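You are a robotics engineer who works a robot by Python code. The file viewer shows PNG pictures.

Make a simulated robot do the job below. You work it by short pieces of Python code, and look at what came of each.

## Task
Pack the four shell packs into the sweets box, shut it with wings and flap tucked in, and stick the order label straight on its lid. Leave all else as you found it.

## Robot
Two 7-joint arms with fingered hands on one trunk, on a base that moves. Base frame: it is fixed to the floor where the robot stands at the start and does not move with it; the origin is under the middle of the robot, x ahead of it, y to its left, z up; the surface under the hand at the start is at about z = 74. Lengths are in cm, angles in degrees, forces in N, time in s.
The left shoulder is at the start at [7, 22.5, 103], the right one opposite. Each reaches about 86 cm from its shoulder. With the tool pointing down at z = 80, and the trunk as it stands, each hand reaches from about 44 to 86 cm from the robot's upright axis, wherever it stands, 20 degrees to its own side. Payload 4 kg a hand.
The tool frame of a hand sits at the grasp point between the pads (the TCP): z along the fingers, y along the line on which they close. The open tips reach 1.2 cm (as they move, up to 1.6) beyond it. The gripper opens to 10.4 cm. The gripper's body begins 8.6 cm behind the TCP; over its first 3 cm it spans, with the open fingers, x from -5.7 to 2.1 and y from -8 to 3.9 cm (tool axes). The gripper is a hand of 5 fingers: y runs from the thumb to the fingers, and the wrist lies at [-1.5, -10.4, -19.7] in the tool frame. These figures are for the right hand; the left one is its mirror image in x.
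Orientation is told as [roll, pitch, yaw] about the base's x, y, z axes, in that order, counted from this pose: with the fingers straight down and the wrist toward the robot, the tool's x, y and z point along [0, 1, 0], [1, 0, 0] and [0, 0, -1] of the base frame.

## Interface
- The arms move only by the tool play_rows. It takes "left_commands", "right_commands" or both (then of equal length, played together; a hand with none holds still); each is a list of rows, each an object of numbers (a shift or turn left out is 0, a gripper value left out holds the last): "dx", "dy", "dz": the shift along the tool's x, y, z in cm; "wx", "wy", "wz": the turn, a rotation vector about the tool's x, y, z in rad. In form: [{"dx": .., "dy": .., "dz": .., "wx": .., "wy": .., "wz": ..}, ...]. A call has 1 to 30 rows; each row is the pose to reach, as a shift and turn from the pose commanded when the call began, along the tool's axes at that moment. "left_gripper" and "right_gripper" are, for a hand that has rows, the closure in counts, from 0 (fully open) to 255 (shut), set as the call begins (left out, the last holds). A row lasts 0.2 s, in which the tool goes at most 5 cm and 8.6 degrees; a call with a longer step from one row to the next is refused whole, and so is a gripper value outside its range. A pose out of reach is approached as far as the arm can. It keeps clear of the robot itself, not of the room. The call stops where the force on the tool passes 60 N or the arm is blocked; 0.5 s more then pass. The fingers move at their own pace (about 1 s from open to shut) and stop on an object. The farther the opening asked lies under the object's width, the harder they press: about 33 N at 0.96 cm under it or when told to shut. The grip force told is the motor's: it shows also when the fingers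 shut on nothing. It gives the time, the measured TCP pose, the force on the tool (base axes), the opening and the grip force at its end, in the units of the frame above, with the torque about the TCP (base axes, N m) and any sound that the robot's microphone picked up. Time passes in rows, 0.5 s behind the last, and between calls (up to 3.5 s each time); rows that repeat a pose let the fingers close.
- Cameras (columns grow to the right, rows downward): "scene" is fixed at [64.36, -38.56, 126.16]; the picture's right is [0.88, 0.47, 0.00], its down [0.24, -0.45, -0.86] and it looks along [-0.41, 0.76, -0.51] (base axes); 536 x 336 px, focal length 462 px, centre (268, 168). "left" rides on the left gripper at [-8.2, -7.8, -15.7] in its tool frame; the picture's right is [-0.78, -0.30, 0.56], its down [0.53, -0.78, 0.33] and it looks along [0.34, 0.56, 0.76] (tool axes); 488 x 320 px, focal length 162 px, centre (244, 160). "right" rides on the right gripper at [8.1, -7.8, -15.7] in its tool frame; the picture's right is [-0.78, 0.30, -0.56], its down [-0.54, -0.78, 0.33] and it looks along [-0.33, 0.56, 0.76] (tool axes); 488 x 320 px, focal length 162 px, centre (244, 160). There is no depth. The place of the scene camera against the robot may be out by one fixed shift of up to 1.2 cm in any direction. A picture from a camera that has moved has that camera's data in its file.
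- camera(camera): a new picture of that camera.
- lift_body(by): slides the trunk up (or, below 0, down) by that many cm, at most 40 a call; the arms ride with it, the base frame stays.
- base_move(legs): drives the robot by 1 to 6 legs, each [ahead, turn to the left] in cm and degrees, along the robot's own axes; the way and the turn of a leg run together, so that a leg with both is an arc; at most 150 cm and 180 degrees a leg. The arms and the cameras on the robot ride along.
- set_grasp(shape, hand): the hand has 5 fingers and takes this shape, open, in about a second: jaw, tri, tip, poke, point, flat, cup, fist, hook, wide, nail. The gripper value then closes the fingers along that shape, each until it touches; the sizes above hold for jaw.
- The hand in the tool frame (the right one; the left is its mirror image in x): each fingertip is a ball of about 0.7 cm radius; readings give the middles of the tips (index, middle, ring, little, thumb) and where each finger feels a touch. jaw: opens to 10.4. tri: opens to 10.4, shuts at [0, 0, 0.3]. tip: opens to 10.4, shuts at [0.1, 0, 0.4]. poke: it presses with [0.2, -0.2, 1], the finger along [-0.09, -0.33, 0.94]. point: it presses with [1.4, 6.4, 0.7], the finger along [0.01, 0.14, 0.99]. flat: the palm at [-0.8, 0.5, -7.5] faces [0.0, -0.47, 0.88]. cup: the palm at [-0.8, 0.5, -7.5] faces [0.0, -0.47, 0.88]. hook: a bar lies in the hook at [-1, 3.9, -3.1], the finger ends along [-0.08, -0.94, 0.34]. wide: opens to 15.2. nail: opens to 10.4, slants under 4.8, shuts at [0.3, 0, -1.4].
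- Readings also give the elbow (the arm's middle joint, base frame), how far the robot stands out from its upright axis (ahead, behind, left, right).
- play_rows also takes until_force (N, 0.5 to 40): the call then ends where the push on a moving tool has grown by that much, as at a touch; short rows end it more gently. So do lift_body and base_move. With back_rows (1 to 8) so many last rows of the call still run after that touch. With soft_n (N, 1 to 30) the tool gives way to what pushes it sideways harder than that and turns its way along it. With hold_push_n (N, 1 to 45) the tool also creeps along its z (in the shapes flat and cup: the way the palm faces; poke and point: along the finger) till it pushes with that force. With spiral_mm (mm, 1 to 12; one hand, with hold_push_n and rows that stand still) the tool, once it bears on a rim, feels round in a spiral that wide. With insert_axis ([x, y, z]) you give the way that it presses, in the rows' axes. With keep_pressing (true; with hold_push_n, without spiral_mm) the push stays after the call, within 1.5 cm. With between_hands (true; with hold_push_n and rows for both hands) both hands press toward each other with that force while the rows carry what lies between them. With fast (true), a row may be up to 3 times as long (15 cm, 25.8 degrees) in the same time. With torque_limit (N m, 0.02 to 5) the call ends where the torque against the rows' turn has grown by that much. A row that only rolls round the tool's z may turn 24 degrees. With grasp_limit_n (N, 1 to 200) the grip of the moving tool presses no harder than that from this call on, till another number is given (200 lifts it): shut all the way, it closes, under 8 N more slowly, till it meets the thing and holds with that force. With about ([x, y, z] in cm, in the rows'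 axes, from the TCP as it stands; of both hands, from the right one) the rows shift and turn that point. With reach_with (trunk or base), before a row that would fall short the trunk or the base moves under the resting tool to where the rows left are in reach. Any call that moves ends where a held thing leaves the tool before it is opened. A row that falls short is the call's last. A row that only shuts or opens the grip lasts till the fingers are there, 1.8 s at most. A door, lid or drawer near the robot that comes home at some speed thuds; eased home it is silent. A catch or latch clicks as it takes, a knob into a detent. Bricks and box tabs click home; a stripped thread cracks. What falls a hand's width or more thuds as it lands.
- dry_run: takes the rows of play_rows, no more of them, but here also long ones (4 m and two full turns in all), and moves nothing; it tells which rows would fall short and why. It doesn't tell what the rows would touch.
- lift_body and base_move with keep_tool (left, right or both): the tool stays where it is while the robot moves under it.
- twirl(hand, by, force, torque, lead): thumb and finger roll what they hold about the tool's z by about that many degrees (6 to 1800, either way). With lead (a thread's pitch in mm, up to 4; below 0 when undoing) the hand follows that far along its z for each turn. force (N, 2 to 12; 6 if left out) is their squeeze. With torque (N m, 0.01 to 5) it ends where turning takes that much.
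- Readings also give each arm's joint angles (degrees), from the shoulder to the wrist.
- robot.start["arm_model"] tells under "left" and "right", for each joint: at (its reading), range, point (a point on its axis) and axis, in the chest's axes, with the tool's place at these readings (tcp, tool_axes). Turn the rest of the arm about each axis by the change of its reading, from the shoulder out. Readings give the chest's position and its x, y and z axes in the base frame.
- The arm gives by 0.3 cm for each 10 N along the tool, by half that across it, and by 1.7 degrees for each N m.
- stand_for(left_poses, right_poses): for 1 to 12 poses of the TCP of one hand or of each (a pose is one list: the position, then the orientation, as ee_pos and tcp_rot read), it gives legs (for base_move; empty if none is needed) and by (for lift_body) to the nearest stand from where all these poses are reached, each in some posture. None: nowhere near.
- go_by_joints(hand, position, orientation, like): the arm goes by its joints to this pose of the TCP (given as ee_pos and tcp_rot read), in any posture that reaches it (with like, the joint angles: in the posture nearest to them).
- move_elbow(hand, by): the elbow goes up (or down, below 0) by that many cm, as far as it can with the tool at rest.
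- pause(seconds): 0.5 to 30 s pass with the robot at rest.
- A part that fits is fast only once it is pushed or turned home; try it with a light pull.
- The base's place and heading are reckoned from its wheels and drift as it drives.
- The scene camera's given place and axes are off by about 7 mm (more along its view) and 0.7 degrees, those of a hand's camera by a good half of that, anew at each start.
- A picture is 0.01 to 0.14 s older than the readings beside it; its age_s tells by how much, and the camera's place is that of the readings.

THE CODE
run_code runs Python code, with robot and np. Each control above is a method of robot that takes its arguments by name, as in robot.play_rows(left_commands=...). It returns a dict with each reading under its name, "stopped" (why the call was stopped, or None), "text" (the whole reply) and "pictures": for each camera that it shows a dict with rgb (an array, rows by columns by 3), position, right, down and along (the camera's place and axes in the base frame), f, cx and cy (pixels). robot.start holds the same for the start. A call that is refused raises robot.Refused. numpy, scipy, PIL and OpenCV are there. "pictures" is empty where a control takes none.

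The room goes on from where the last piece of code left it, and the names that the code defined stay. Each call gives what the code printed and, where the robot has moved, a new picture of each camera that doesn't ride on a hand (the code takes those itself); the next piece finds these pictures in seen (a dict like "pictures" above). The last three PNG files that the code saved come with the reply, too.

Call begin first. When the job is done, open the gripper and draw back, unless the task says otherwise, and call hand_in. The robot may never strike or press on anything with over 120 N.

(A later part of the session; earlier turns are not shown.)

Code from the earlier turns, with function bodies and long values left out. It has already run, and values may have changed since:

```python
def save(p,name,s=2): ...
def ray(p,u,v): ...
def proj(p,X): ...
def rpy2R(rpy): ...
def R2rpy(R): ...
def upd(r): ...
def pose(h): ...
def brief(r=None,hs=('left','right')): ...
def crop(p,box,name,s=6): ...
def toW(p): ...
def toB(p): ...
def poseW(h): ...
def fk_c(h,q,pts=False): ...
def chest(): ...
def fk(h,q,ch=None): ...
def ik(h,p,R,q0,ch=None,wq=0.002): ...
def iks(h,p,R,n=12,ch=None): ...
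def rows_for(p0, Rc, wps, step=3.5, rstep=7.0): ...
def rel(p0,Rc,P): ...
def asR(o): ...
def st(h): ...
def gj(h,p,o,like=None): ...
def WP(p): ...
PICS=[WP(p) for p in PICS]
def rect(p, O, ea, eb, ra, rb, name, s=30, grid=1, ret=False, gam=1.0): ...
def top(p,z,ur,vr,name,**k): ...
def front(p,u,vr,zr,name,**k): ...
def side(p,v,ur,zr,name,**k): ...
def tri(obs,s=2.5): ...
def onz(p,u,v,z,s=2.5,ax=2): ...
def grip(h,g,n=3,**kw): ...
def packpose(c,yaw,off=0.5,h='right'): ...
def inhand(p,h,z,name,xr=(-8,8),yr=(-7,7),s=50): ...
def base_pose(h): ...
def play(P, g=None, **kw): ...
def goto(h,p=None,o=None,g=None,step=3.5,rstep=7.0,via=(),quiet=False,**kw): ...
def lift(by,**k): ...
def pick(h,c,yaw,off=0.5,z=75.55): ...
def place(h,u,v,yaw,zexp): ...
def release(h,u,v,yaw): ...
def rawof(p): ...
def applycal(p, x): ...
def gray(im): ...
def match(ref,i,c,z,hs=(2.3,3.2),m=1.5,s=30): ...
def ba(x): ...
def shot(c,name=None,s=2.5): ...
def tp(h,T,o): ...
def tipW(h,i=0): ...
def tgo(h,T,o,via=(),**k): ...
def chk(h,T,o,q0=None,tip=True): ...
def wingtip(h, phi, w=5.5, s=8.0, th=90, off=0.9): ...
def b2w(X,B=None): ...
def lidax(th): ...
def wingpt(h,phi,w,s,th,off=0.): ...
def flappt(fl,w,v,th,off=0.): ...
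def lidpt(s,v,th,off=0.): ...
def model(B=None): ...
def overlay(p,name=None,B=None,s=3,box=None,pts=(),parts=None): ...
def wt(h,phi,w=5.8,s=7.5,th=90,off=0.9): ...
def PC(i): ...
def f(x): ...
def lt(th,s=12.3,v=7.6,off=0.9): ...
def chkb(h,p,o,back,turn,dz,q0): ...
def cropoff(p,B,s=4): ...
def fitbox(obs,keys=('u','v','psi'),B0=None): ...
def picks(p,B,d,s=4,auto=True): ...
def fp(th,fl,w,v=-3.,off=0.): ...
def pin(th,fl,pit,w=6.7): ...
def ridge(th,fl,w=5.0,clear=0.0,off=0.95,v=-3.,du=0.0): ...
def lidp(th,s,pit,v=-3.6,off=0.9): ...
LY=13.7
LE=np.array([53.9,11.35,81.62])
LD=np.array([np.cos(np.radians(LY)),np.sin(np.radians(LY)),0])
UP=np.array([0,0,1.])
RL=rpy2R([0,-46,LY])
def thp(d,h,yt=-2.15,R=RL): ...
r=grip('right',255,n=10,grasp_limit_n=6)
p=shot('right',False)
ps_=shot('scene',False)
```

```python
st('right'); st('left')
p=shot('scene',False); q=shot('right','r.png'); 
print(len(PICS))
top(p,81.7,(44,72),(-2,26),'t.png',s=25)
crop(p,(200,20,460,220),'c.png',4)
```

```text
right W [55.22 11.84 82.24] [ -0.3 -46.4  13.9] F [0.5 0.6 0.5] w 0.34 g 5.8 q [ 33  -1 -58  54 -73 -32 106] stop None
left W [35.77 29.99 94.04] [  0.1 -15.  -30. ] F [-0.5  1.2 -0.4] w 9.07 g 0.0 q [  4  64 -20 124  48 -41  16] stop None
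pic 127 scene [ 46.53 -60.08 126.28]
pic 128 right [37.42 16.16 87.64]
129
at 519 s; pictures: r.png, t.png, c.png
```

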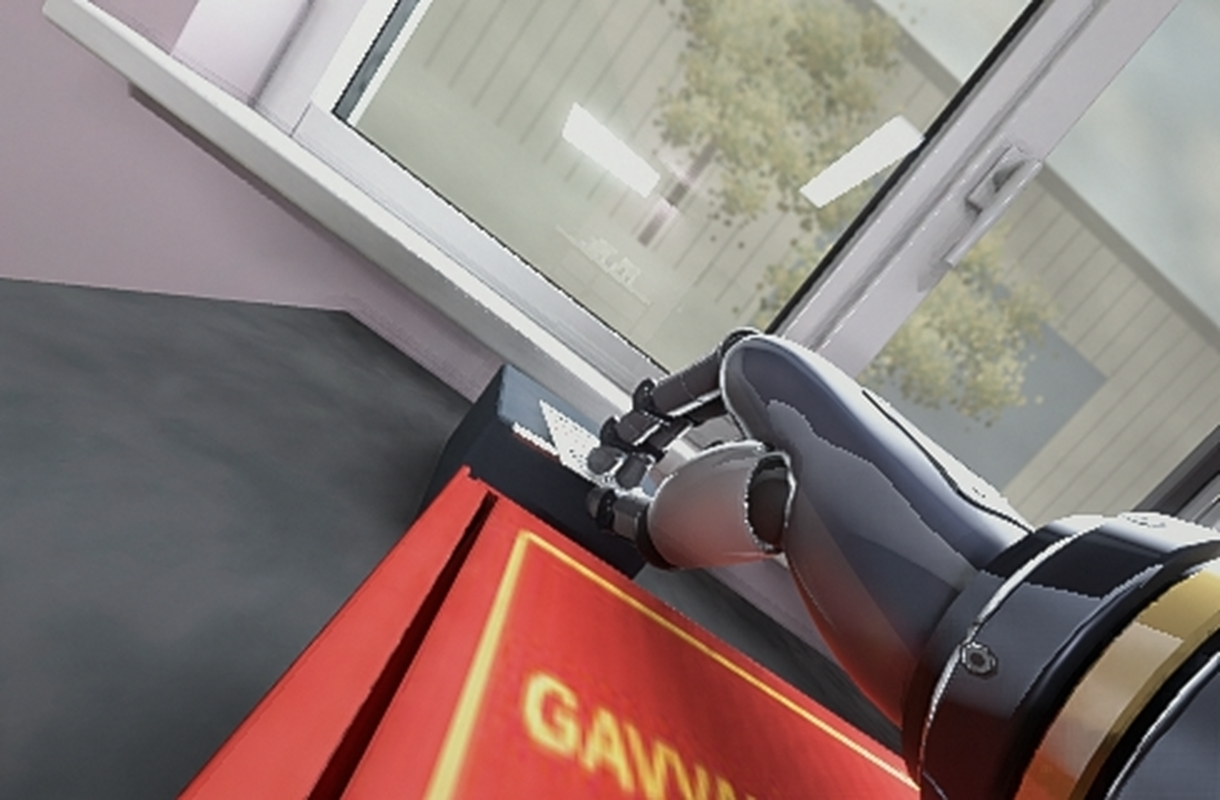

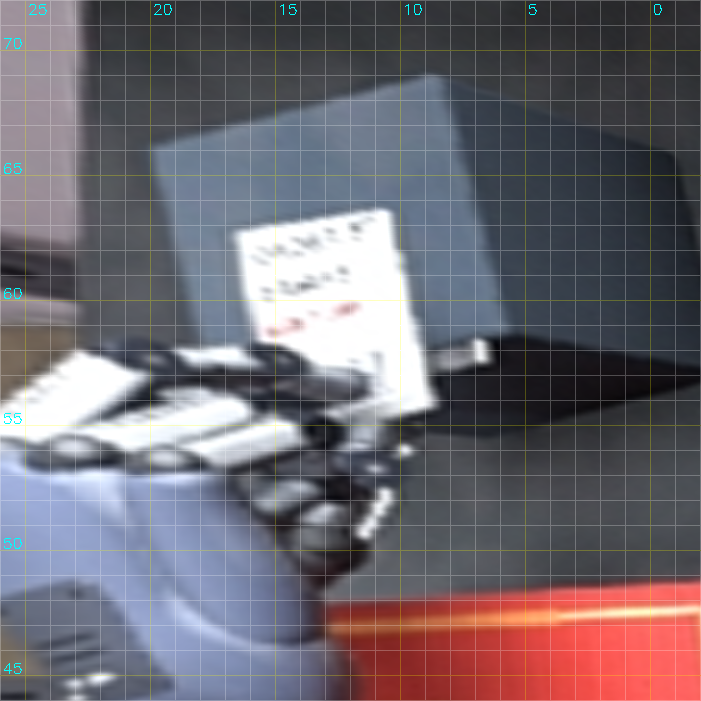

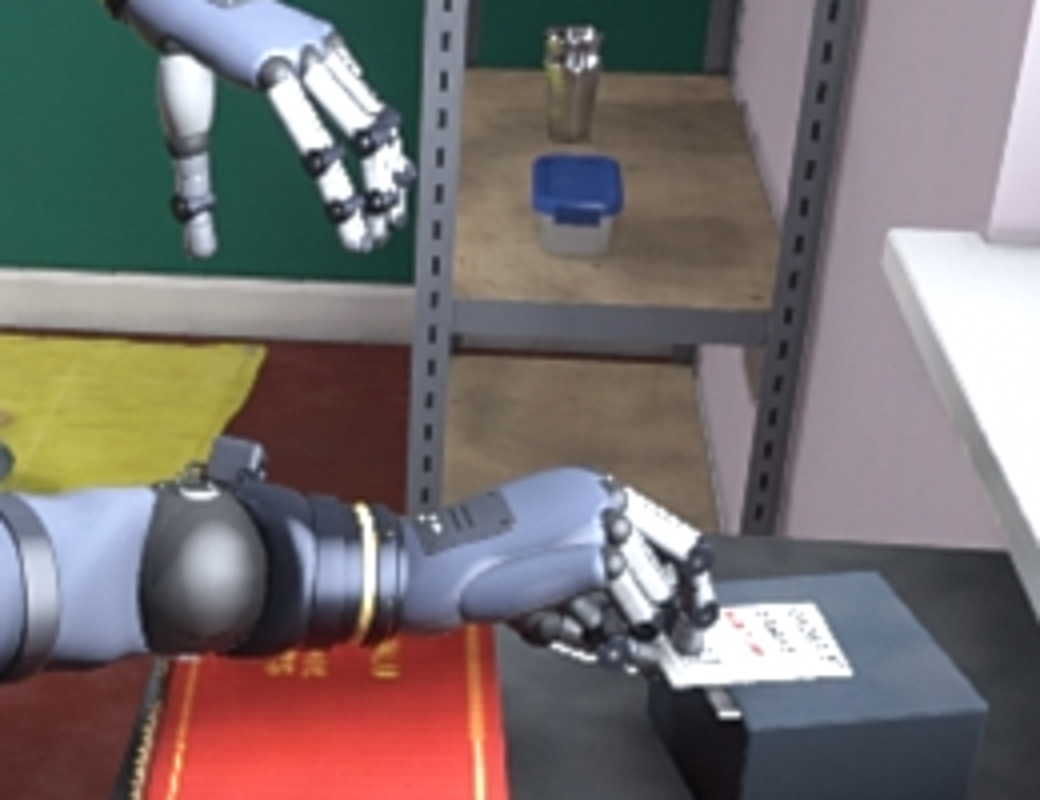

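```python
print(LD,LE,RL)
P,R=poseW('right'); print(P,R2rpy(R) if np.shape(R)==(3,3) else R)
import inspect
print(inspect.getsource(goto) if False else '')
P0=np.array([55.22,11.84,82.24])
r=goto('right',P0+0.25*np.array(LD)+[0,0,2.0],[0,-46,13.7],step=0.4)
print(r['text'][:1500] if r is not None else None)
p=shot('scene',False); q=shot('right',False)
crop(q,(170,110,330,240),'r.png',6)
crop(p,(320,130,460,220),'c.png',7)
```

```text
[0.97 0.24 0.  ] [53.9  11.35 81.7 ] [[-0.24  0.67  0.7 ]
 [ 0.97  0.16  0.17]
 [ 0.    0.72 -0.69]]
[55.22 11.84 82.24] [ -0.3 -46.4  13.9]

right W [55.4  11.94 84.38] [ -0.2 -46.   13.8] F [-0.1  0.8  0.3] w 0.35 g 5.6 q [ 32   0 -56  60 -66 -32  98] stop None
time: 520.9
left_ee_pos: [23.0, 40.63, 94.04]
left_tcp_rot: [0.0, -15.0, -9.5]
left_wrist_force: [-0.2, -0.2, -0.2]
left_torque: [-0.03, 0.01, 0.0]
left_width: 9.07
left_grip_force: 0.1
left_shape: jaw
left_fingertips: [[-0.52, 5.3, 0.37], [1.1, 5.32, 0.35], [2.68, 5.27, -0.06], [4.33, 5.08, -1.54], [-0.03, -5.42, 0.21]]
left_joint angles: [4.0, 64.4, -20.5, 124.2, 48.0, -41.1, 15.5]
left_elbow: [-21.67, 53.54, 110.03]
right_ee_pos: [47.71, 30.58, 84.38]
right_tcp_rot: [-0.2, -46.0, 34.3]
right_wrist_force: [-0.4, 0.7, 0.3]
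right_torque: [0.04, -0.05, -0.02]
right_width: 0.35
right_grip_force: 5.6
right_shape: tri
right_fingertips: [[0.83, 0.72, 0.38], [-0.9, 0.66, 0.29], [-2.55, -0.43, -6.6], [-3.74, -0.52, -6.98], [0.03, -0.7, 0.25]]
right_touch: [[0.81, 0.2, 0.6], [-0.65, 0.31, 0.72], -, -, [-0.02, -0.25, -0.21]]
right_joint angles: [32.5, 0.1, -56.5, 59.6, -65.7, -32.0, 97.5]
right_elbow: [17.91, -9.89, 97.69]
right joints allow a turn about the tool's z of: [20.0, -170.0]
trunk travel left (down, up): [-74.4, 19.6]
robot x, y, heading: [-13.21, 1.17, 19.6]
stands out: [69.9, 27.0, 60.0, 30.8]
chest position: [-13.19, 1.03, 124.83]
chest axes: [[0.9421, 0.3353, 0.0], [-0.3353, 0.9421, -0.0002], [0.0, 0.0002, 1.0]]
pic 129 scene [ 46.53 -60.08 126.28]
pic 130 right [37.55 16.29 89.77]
at 521 s; pictures: scene, r.png, c.png
```

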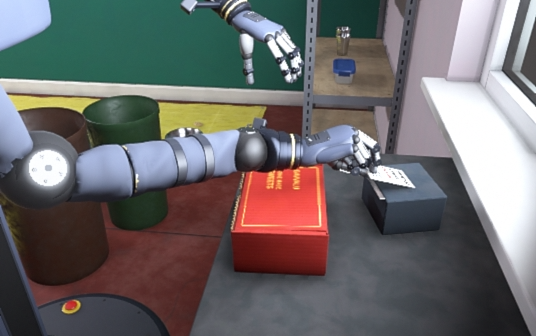

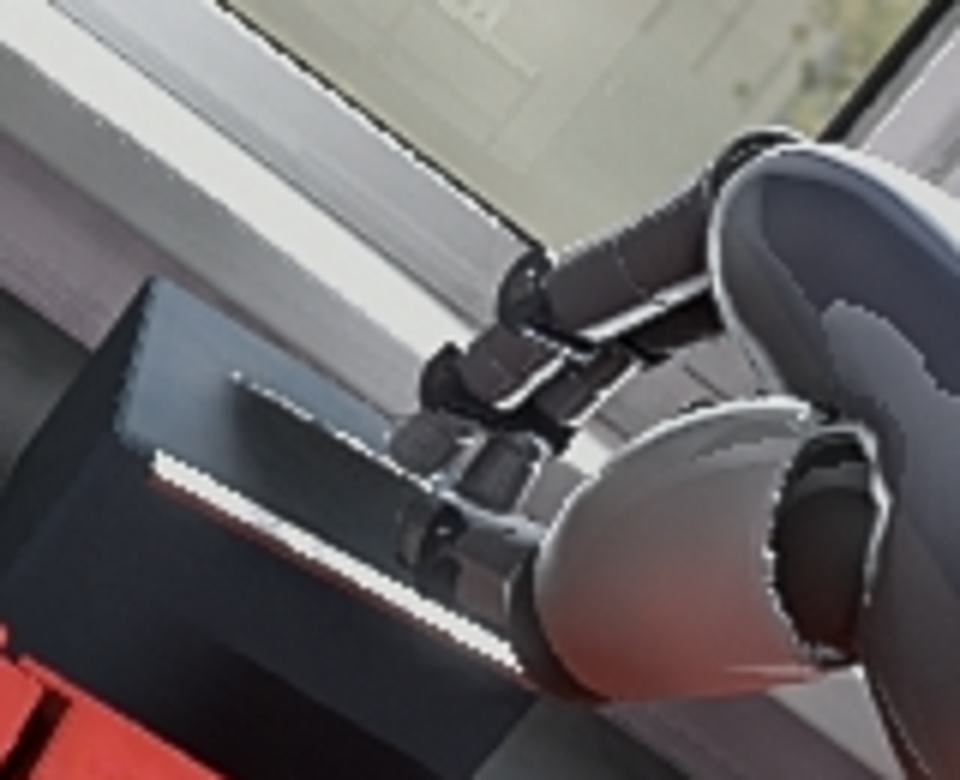

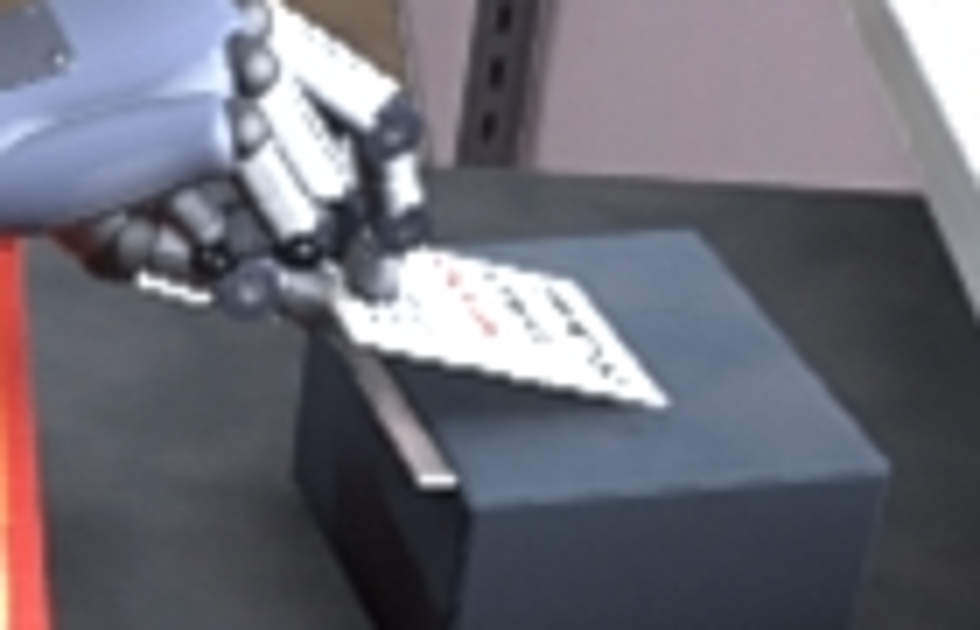

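```python
def touch(h,r):
    for l in r['text'].split('\n'):
        if l.startswith(h+'_touch') or l.startswith(h+'_fingertips') or 'sound' in l or 'heard' in l: print(l)
r=goto('right',P0+0.9*np.array(LD)+[0,0,4.0],[0,-46,13.7],step=0.4)
touch('right',r)
p=shot('scene',False); q=shot('right',False)
crop(q,(170,110,330,240),'r.png',6)
crop(p,(320,120,460,210),'c.png',7)
```

```text
right W [55.97 12.22 86.27] [ -0.2 -46.   13.8] F [-0.2 -0.2  0.5] w 0.3 g 6.9 q [ 33   0 -56  62 -61 -32  92] stop None
right_fingertips: [[0.78, 0.57, 0.28], [-0.91, 0.5, 0.28], [-2.55, -0.43, -6.6], [-3.74, -0.52, -6.98], [0.0, -0.6, 0.15]]
right_touch: [[0.77, 0.14, 0.35], [-0.93, 0.18, 0.3], -, -, [-0.01, -0.01, 0.05]]
pic 131 scene [ 46.53 -60.08 126.28]
pic 132 right [38.07 16.5  91.79]
at 522 s; pictures: scene, r.png, c.png
```

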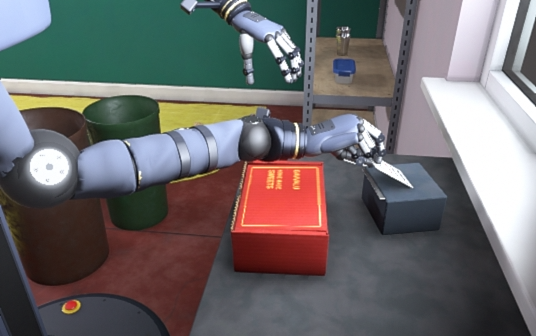

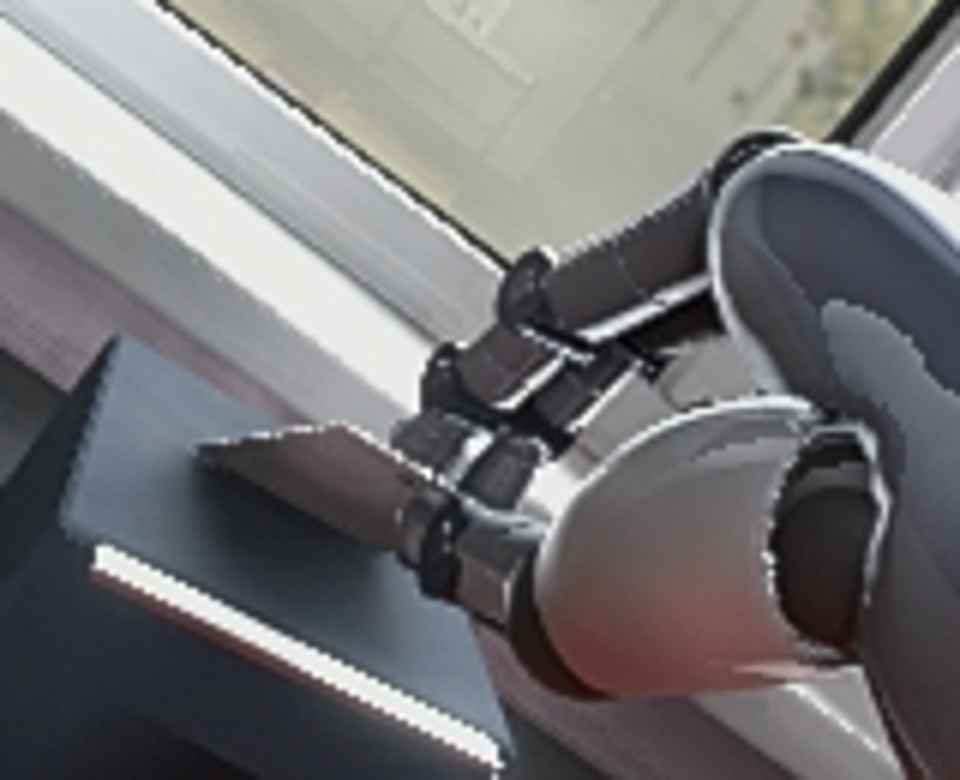

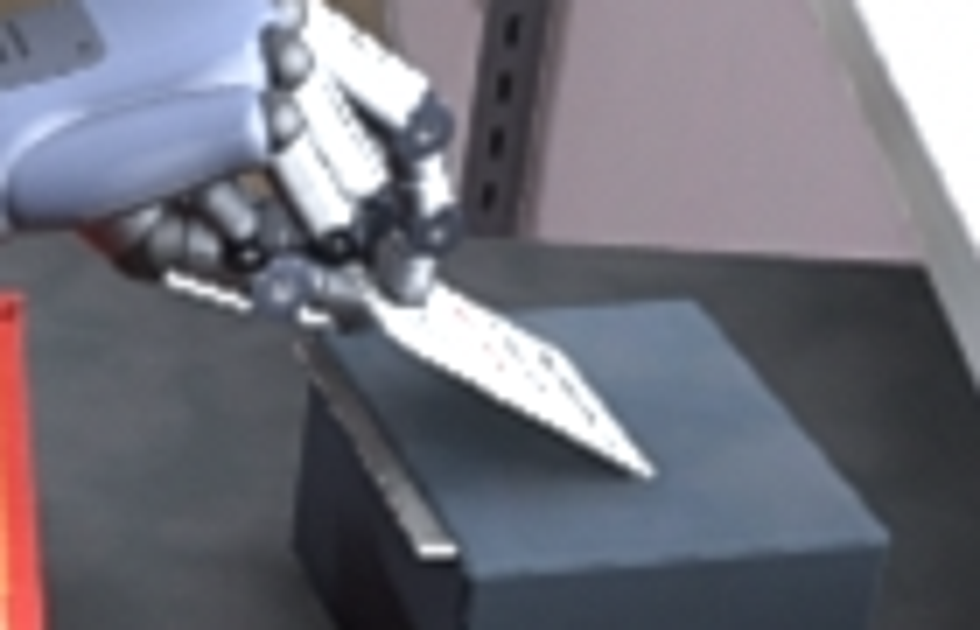

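```python
r=goto('right',P0+1.6*np.array(LD)+[0,0,8.0],[0,-46,13.7],step=0.5,via=[(P0+1.6*np.array(LD)+[0,0,5.3],[0,-46,13.7])])
touch('right',r)
p=shot('scene',False); q=shot('right',False)
crop(q,(170,110,330,240),'r.png',6)
crop(p,(320,110,460,200),'c.png',7)
```

```text
right W [56.69 12.35 90.17] [ -0.3 -46.   13.8] F [-0.6  0.7  0. ] w 0.27 g 6.3 q [ 36   2 -56  68 -50 -35  82] stop None
right_fingertips: [[0.78, 0.57, 0.28], [-0.94, 0.54, 0.2], [-2.55, -0.43, -6.6], [-3.74, -0.52, -6.98], [0.0, -0.6, 0.15]]
right_touch: [[0.9, 0.04, 0.34], [-0.94, 0.02, 0.21], -, -, [-0.08, -0.07, 0.16]]
pic 133 scene [ 46.53 -60.08 126.28]
pic 134 right [38.86 16.68 95.8 ]
at 525 s; pictures: scene, r.png, c.png
```

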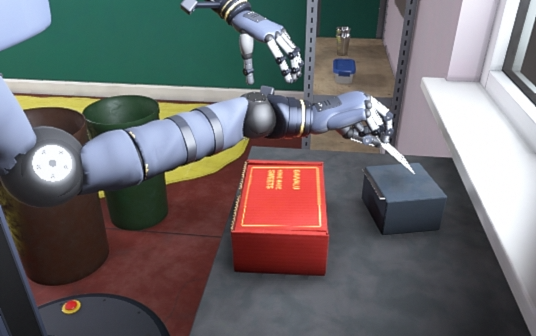

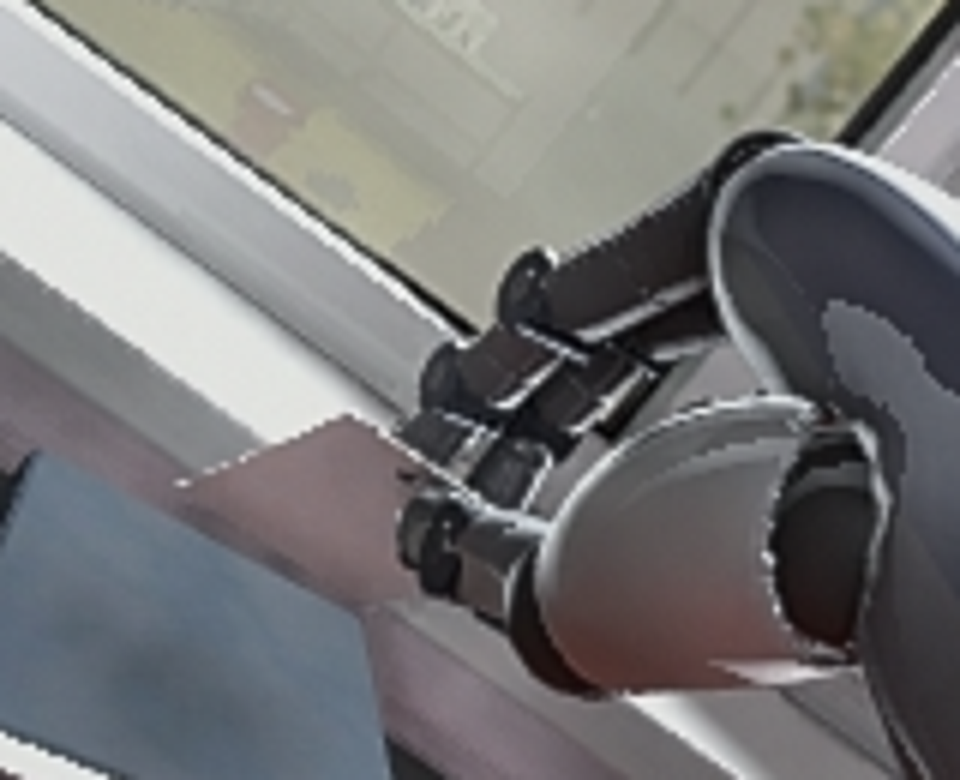

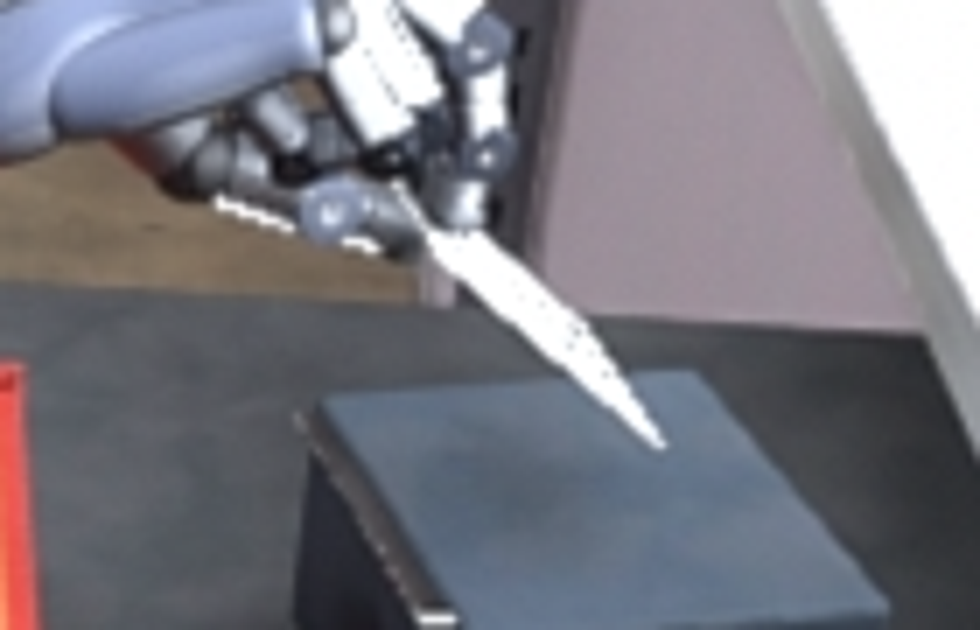

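```python
q=PICS[134]; p=PICS[133]
crop(q,(190,165,270,225),'r.png',12)
for pit in (-46,-52,-58,-65):
    for zz in (90,84):
        P=[(np.array([38.2,2,zz]),rpy2R([0,pit,3]))]
        try:
            p0,R0=poseW('right')
            rows=rel(*base_pose('right'),rows_for(p0,R0,P,3,5))
            d=robot.dry_run(right_commands=rows)
            print(pit,zz,d['text'][:300].replace('\n',' | '))
        except Exception as e: print(pit,zz,'ERR',repr(e))
import inspect
print(q.keys())
```

```text
-46 90 every row is in reach | right fingertips at the last pose, as now bent (base frame): [[37.8, 21.8, 104.4], [38.2, 20.2, 104.8], [37.4, 19.3, 111.7], [37.5, 18.1, 112.3], [36.9, 20.8, 104.6]]
-46 84 every row is in reach | right fingertips at the last pose, as now bent (base frame): [[43.9, 29.0, 111.0], [44.5, 27.4, 111.4], [43.9, 26.8, 118.4], [44.2, 25.8, 119.0], [43.0, 27.8, 111.3]]
-52 90 right hand would fall short: row 4, 5, 6, 7, 8 (row 4: the arm is stretched; short by 2.5 cm and 1.0 degrees; no clear posture reaches the last pose from here; it does with the base 20.0 cm ahead and 0.0 to the left; with reach_with the robot looks for a place from which the rows are in reach) | right
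-52 84 right hand would fall short: row 2, 3, 4, 5, 6, 7, 8 (row 2: the arm is stretched; short by 0.5 cm and 0.0 degrees; no clear posture reaches the last pose from here; it does with the base 20.0 cm ahead and 0.0 to the left; with reach_with the robot looks for a place from which the rows are in reach)
-58 90 right hand would fall short: row 4, 5, 6, 7, 8 (row 4: the arm is stretched; short by 1.6 cm and 1.0 degrees; no clear posture reaches the last pose from here; it does with the base 10.0 cm ahead and 0.0 to the left and the trunk moved by -15.0; with reach_with the robot looks for a place from which
-58 84 right hand would fall short: row 8 (row 8: joint 4 at its end (1 is at the shoulder); short by 0.9 cm and 1.0 degrees; the last pose is in reach with the trunk moved by -15.0 cm; with reach_with the robot looks for a place from which the rows are in reach) | right fingertips at the last pose, as now b
-65 90 every row is in reach | right fingertips at the last pose, as now bent (base frame): [[39.0, 15.4, 82.5], [39.4, 13.8, 82.3], [37.2, 10.5, 88.1], [37.2, 9.2, 88.2], [38.1, 14.4, 82.1]]
-65 84 every row is in reach | right fingertips at the last pose, as now bent (base frame): [[33.2, 17.3, 92.0], [33.4, 15.6, 92.2], [30.6, 13.6, 98.3], [30.6, 12.4, 98.7], [32.2, 16.3, 91.7]]
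dict_keys(['position', 'right', 'down', 'along', 'f', 'cx', 'cy', 'age_s', 'rgb', 'cam', 'raw', 'tcp', 'R'])
at 525 s; pictures: scene, r.png
```

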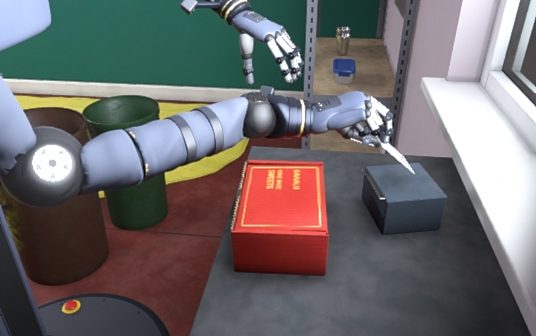

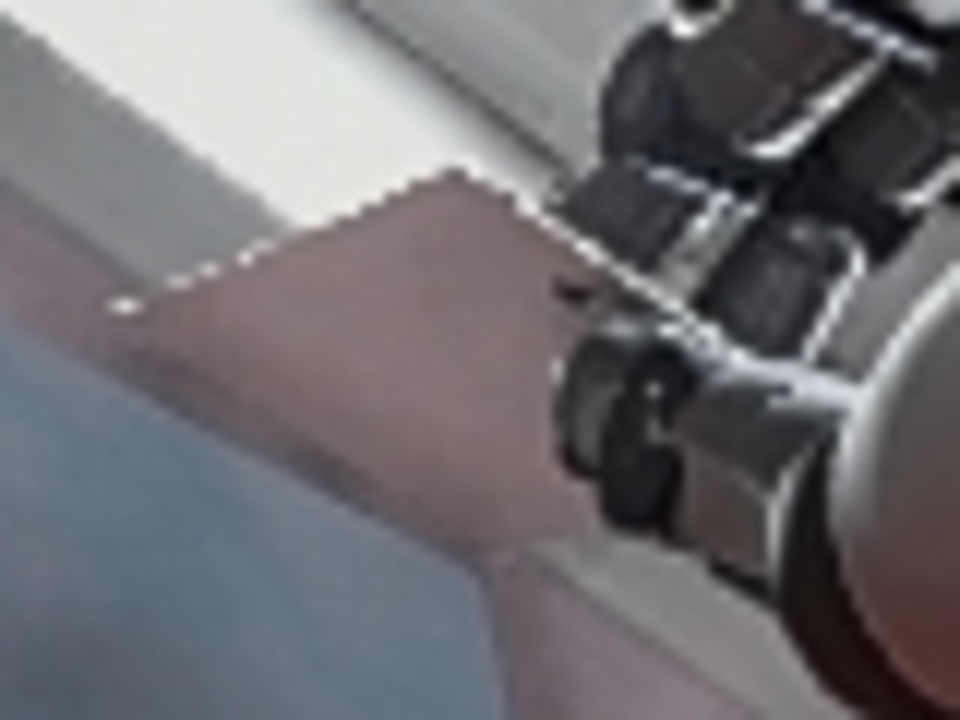

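```python
print(base_pose('right')); print(poseW('right'))
import dis
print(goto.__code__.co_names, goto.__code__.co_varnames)
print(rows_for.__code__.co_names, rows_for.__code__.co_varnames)
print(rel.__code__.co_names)
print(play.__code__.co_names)
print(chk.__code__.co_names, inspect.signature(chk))
```

```text
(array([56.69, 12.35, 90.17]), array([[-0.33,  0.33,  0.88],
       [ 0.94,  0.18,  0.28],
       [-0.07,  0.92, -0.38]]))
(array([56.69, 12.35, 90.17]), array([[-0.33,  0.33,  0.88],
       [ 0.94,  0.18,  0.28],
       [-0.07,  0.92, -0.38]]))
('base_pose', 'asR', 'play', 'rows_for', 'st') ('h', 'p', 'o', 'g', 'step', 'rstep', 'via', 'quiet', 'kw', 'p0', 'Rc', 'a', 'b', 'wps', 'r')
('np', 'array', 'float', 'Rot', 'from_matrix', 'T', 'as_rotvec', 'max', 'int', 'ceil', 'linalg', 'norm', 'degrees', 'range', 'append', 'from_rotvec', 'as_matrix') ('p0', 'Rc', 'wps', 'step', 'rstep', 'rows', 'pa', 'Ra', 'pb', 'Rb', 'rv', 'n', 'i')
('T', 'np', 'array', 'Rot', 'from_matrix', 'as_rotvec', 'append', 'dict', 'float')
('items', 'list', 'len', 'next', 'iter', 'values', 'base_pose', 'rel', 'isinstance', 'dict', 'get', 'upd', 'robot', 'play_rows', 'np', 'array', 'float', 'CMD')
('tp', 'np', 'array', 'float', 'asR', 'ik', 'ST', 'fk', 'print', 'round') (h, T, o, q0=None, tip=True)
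at 525 s; pictures: none, as the robot has not moved
```

```python
import types,builtins
G=globals()
used=set()
def names(co):
    s=set(i.argval for i in dis.get_instructions(co) if i.opname in('LOAD_GLOBAL','LOAD_NAME'))
    for c in co.co_consts:
        if isinstance(c,types.CodeType): s|=names(c)
    return s
for k,v in list(G.items()):
    if isinstance(v,types.FunctionType) and v.__globals__ is G:
        for n in names(v.__code__):
            if n in G and not isinstance(G[n],(types.FunctionType,types.ModuleType,type)): used.add((n,k))
from collections import defaultdict
dd=defaultdict(list)
for n,k in used: dd[n].append(k)
for n in dd: print(n,dd[n])
R0=np.array([[0,1,0],[1,0,0],[0,0,-1.]])
print(rpy2R([0,-46,13.7]),RL, poseW('right'))
```

```text
HU ['wingtip']
PICS ['PC', 'tri', 'match', 'ba', 'overlay', 'shot', 'onz']
CMD ['lift', 'base_pose', 'play']
XC ['PC', 'shot']
robot ['grip', 'gj', 'play', 'lift', 'shot']
ps ['pin', 'ridge', 'lidp']
RW ['toB', 'WP', 'poseW', 'chest', 'toW', 'gj']
LE ['thp']
AM ['fk_c', 'iks', 'ik', 'chkb']
ST ['upd', 'tipW', 'brief', 'st', 'chk', 'chest', 'pose']
OFF ['f', 'rect']
R0 ['R2rpy', 'rpy2R']
FGR ['ridge']
LD ['thp']
FEAT ['fitbox']
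BX ['model', 'b2w', 'fitbox']
LW ['wingpt', 'model']
OBS ['ba']
WING ['model']
FLL ['model']
HZ ['wingtip']
C ['chkb']
THB ['ridge']
VL ['wingtip']
TIP ['tp']
VR ['wingtip']
LL ['flappt', 'model']
FG2 ['lidp']
UP ['thp']
c ['chkb']
[[-0.24  0.67  0.7 ]
 [ 0.97  0.16  0.17]
 [ 0.    0.72 -0.69]] [[-0.24  0.67  0.7 ]
 [ 0.97  0.16  0.17]
 [ 0.    0.72 -0.69]] (array([56.69, 12.35, 90.17]), array([[-0.23,  0.67,  0.7 ],
       [ 0.97,  0.17,  0.17],
       [-0.  ,  0.72, -0.69]]))
at 525 s; pictures: none, as the robot has not moved
```

```python
def dry(h,wps,step=3,rstep=5):
    pa_,Ra_=base_pose(h)
    rows=rel(pa_,Ra_,rows_for(pa_,Ra_,[(np.array(a,float),rpy2R(b)) for a,b in wps],step,rstep))
    d=robot.dry_run(**{h+'_commands':rows})
    return d['text'][:420].replace('\n',' | ')
print(base_pose('right'))
for pit in (-46,-52,-58,-65):
    print(pit,dry('right',[([38.2,2,92],[0,pit,3]),([38.2,2,84],[0,pit,3])]))
# label in hand
from scipy.optimize import least_squares
from scipy.spatial.transform import Rotation as Rot
def labpts(x):
    # x: centre in tool frame, rotvec ; label axes: width x, length z
    Rl=Rot.from_rotvec(x[3:6]).as_matrix()
    return {k:x[:3]+Rl@np.array(v) for k,v in dict(NL=[3,0,-4.5],NR=[-3,0,-4.5],FL=[3,0,4.5],FR=[-3,0,4.5]).items()}
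def fitlab(obs,x0=(0,0,3,0,0,0)):
    def res(x):
        L=labpts(x); out=[]
        for (ip,k,u,v) in obs:
            pc=PICS[ip]; tp_,Rr=RP[ip]
            uv=np.ravel(proj(pc,tp_+Rr@L[k]))[:2]
            out+=list(uv-[u,v])
        # plane passes through pinch
        Rl=Rot.from_rotvec(x[3:6]).as_matrix()
        out.append(10*(Rl[:,1]@(np.array([0,-0.02,0.2])-x[:3])))
        return np.array(out)
    s=least_squares(res,np.array(x0,float))
    print('centre',s.x[:3].round(2),'rot deg',np.degrees(s.x[3:]).round(1),'res',s.fun.round(1))
    return s.x
RP={133:poseW('right'),134:poseW('right')}
obs=[(134,'NL',190+455/12,165+168/12),(134,'FL',190+110/12,165+308/12),(134,'FR',190+480/12,165+556/12),(133,'FR',320+664/7,110+448/7),(133,'NR',320+396/7,110+183/7)]
XL=fitlab(obs)
```

```text
(array([56.77, 12.22, 90.24]), array([[-0.24,  0.67,  0.7 ],
       [ 0.97,  0.16,  0.17],
       [ 0.  ,  0.72, -0.69]]))
-46 every row is in reach | right fingertips at the last pose, as now bent (base frame): [[35.2, 16.2, 84.3], [35.8, 14.6, 84.4], [31.4, 10.9, 88.4], [31.5, 9.7, 88.6], [34.7, 15.1, 83.5]]
-52 every row is in reach | right fingertips at the last pose, as now bent (base frame): [[35.2, 16.2, 84.4], [35.8, 14.6, 84.4], [31.0, 10.8, 87.8], [31.1, 9.5, 88.0], [34.8, 15.1, 83.5]]
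-58 every row is in reach | right fingertips at the last pose, as now bent (base frame): [[35.2, 16.2, 84.4], [35.8, 14.6, 84.5], [30.6, 10.6, 87.2], [30.8, 9.4, 87.4], [34.8, 15.2, 83.5]]
-65 every row is in reach | right fingertips at the last pose, as now bent (base frame): [[35.1, 16.2, 84.5], [35.7, 14.6, 84.5], [30.3, 10.5, 86.5], [30.4, 9.2, 86.6], [34.9, 15.2, 83.4]]
centre [0.08 0.12 3.12] rot deg [-1.  -1.2 -0.5] res [-1.1 -1.2 -0.1  1.8  2.3 -1.5 -3.5 -2.7  1.7  5.2 -0.9]
at 525 s; pictures: scene
```

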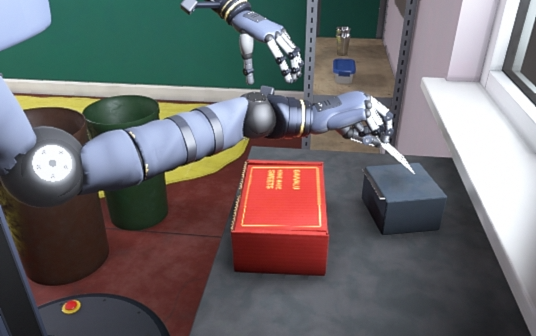

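```python
r=goto('right',[38.2,2,92],[0,-60,3],step=1.5,rstep=3,via=[([54,11,93],[0,-52,12])])
touch('right',r)
p=shot('scene',False); q=shot('right',False); l=shot('left','l.png')
for i in (-3,-2,-1): RP[len(PICS)+i]=poseW('right')
crop(q,(150,130,330,280),'r.png',6)
crop(p,(200,110,380,280),'c.png',5)
```

```text
right W [38.01  2.01 92.19] [ -0.4 -60.    3.5] F [-0.1 -1.4  0.3] w 0.37 g 5.6 q [  7  21 -59 106 -80 -56  92] stop None
right_fingertips: [[0.84, 0.56, 0.26], [-0.94, 0.54, 0.2], [-2.55, -0.43, -6.6], [-3.74, -0.52, -6.98], [-0.09, -0.71, 0.17]]
right_touch: [[0.97, -0.03, 0.32], [-0.95, -0.04, 0.16], -, -, [-0.11, -0.13, 0.15]]
pic 135 scene [ 46.53 -60.08 126.28]
pic 136 right [20.33  9.47 93.73]
pic 137 left [ 22.1   28.77 106.66]
at 528 s; pictures: scene, l.png, r.png, c.png
```

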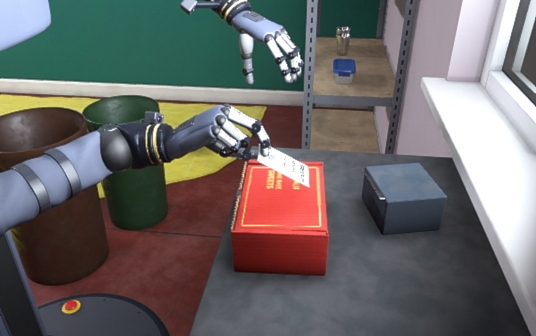

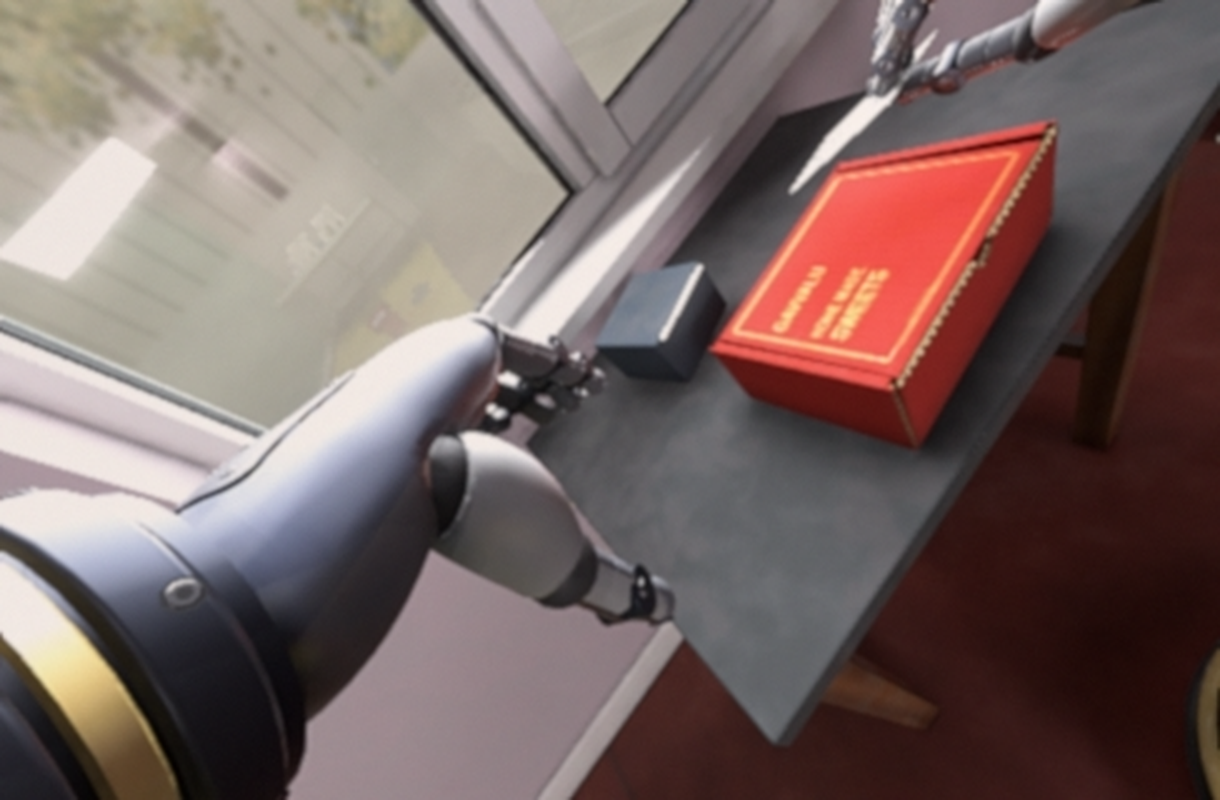

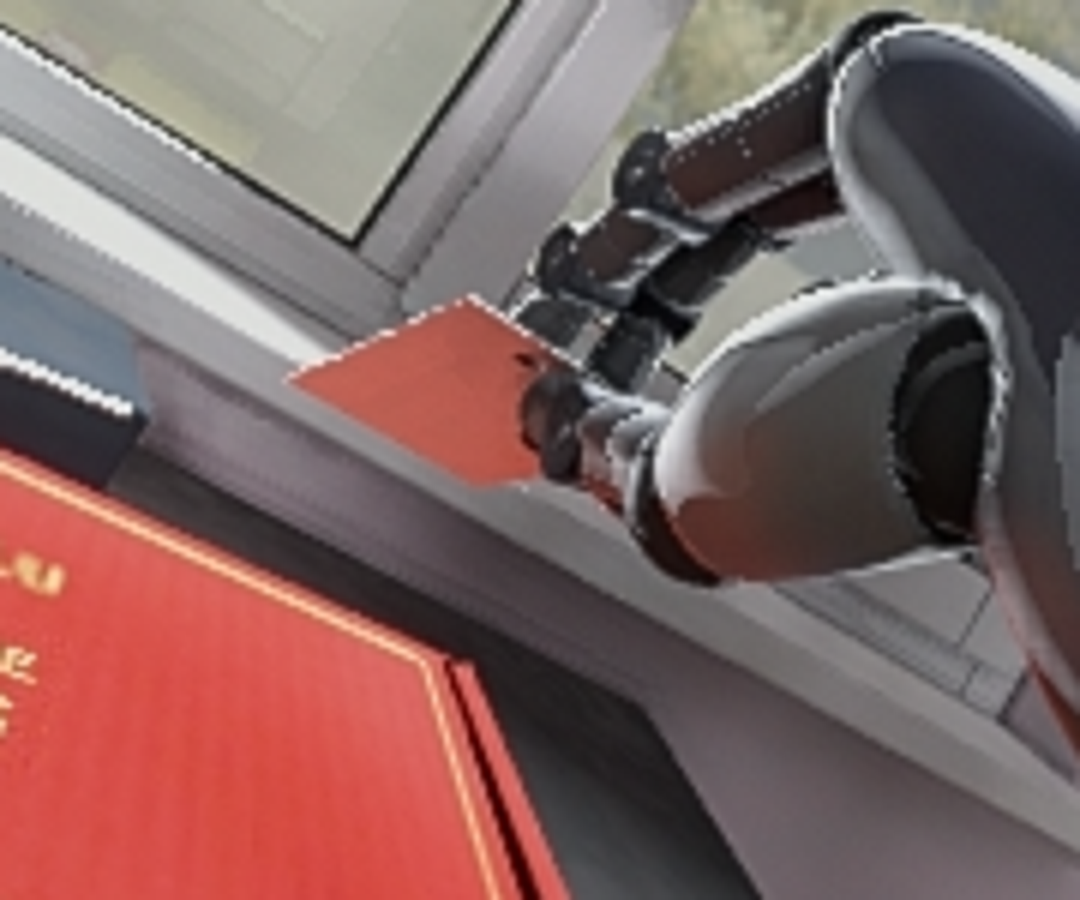

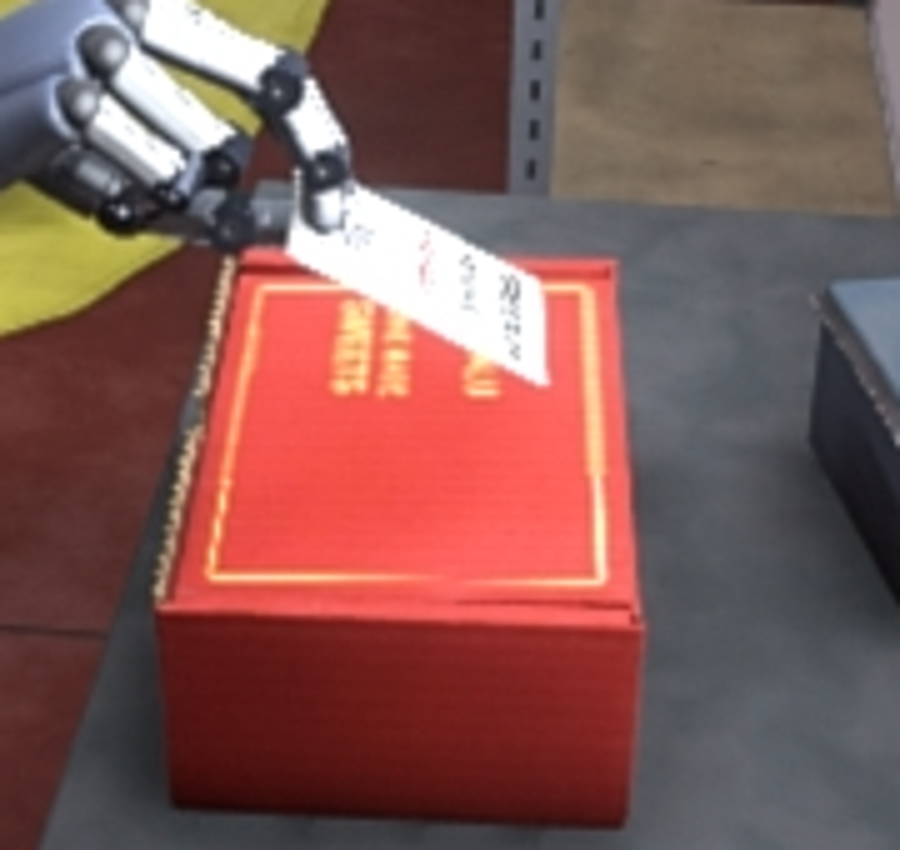

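```python
obs=[(136,'NL',150+470/6,130+297/6),(136,'FL',150+285/6,130+380/6),(136,'FR',150+478/6,130+487/6),(135,'FR',200+548/5,110+387/5),(135,'NR',200+286/5,110+250/5),(135,'FL',200+545/5,110+279/5)]
XL=fitlab(obs)
XL1=fitlab(obs[:3]); 
tp_,Rr=RP[136]
for X in (XL,XL1):
    print({k:(tp_+Rr@v).round(2) for k,v in labpts(X).items()})
top(PICS[135],82.2,(30,52),(-8,20),'t1.png',s=35)
top(PICS[136],82.2,(30,52),(-8,20),'t2.png',s=35)
top(PICS[137],82.2,(30,52),(-8,20),'t3.png',s=35)
```

```text
centre [-0.21  0.1   3.95] rot deg [-0.3  1.2  1.8] res [-0.7  0.7  0.6 -0.3 -0.4  0.2 -0.6 -0.4  0.1  0.6 -0.5  0.2 -1.1]
centre [-0.04 -0.03  3.4 ] rot deg [0.2 1.3 0.4] res [-0.  0. -0. -0.  0.  0. -0.]
{'NL': array([37.42,  4.67, 92.64]), 'NR': array([37.76, -1.32, 92.43]), 'FL': array([45.21,  5.27, 88.18]), 'FR': array([45.55, -0.72, 87.98])}
{'NL': array([36.85,  4.81, 92.77]), 'NR': array([37.27, -1.18, 92.69]), 'FL': array([44.6 ,  5.42, 88.24]), 'FR': array([45.03, -0.56, 88.16])}
at 528 s; pictures: t1.png, t2.png, t3.png
```

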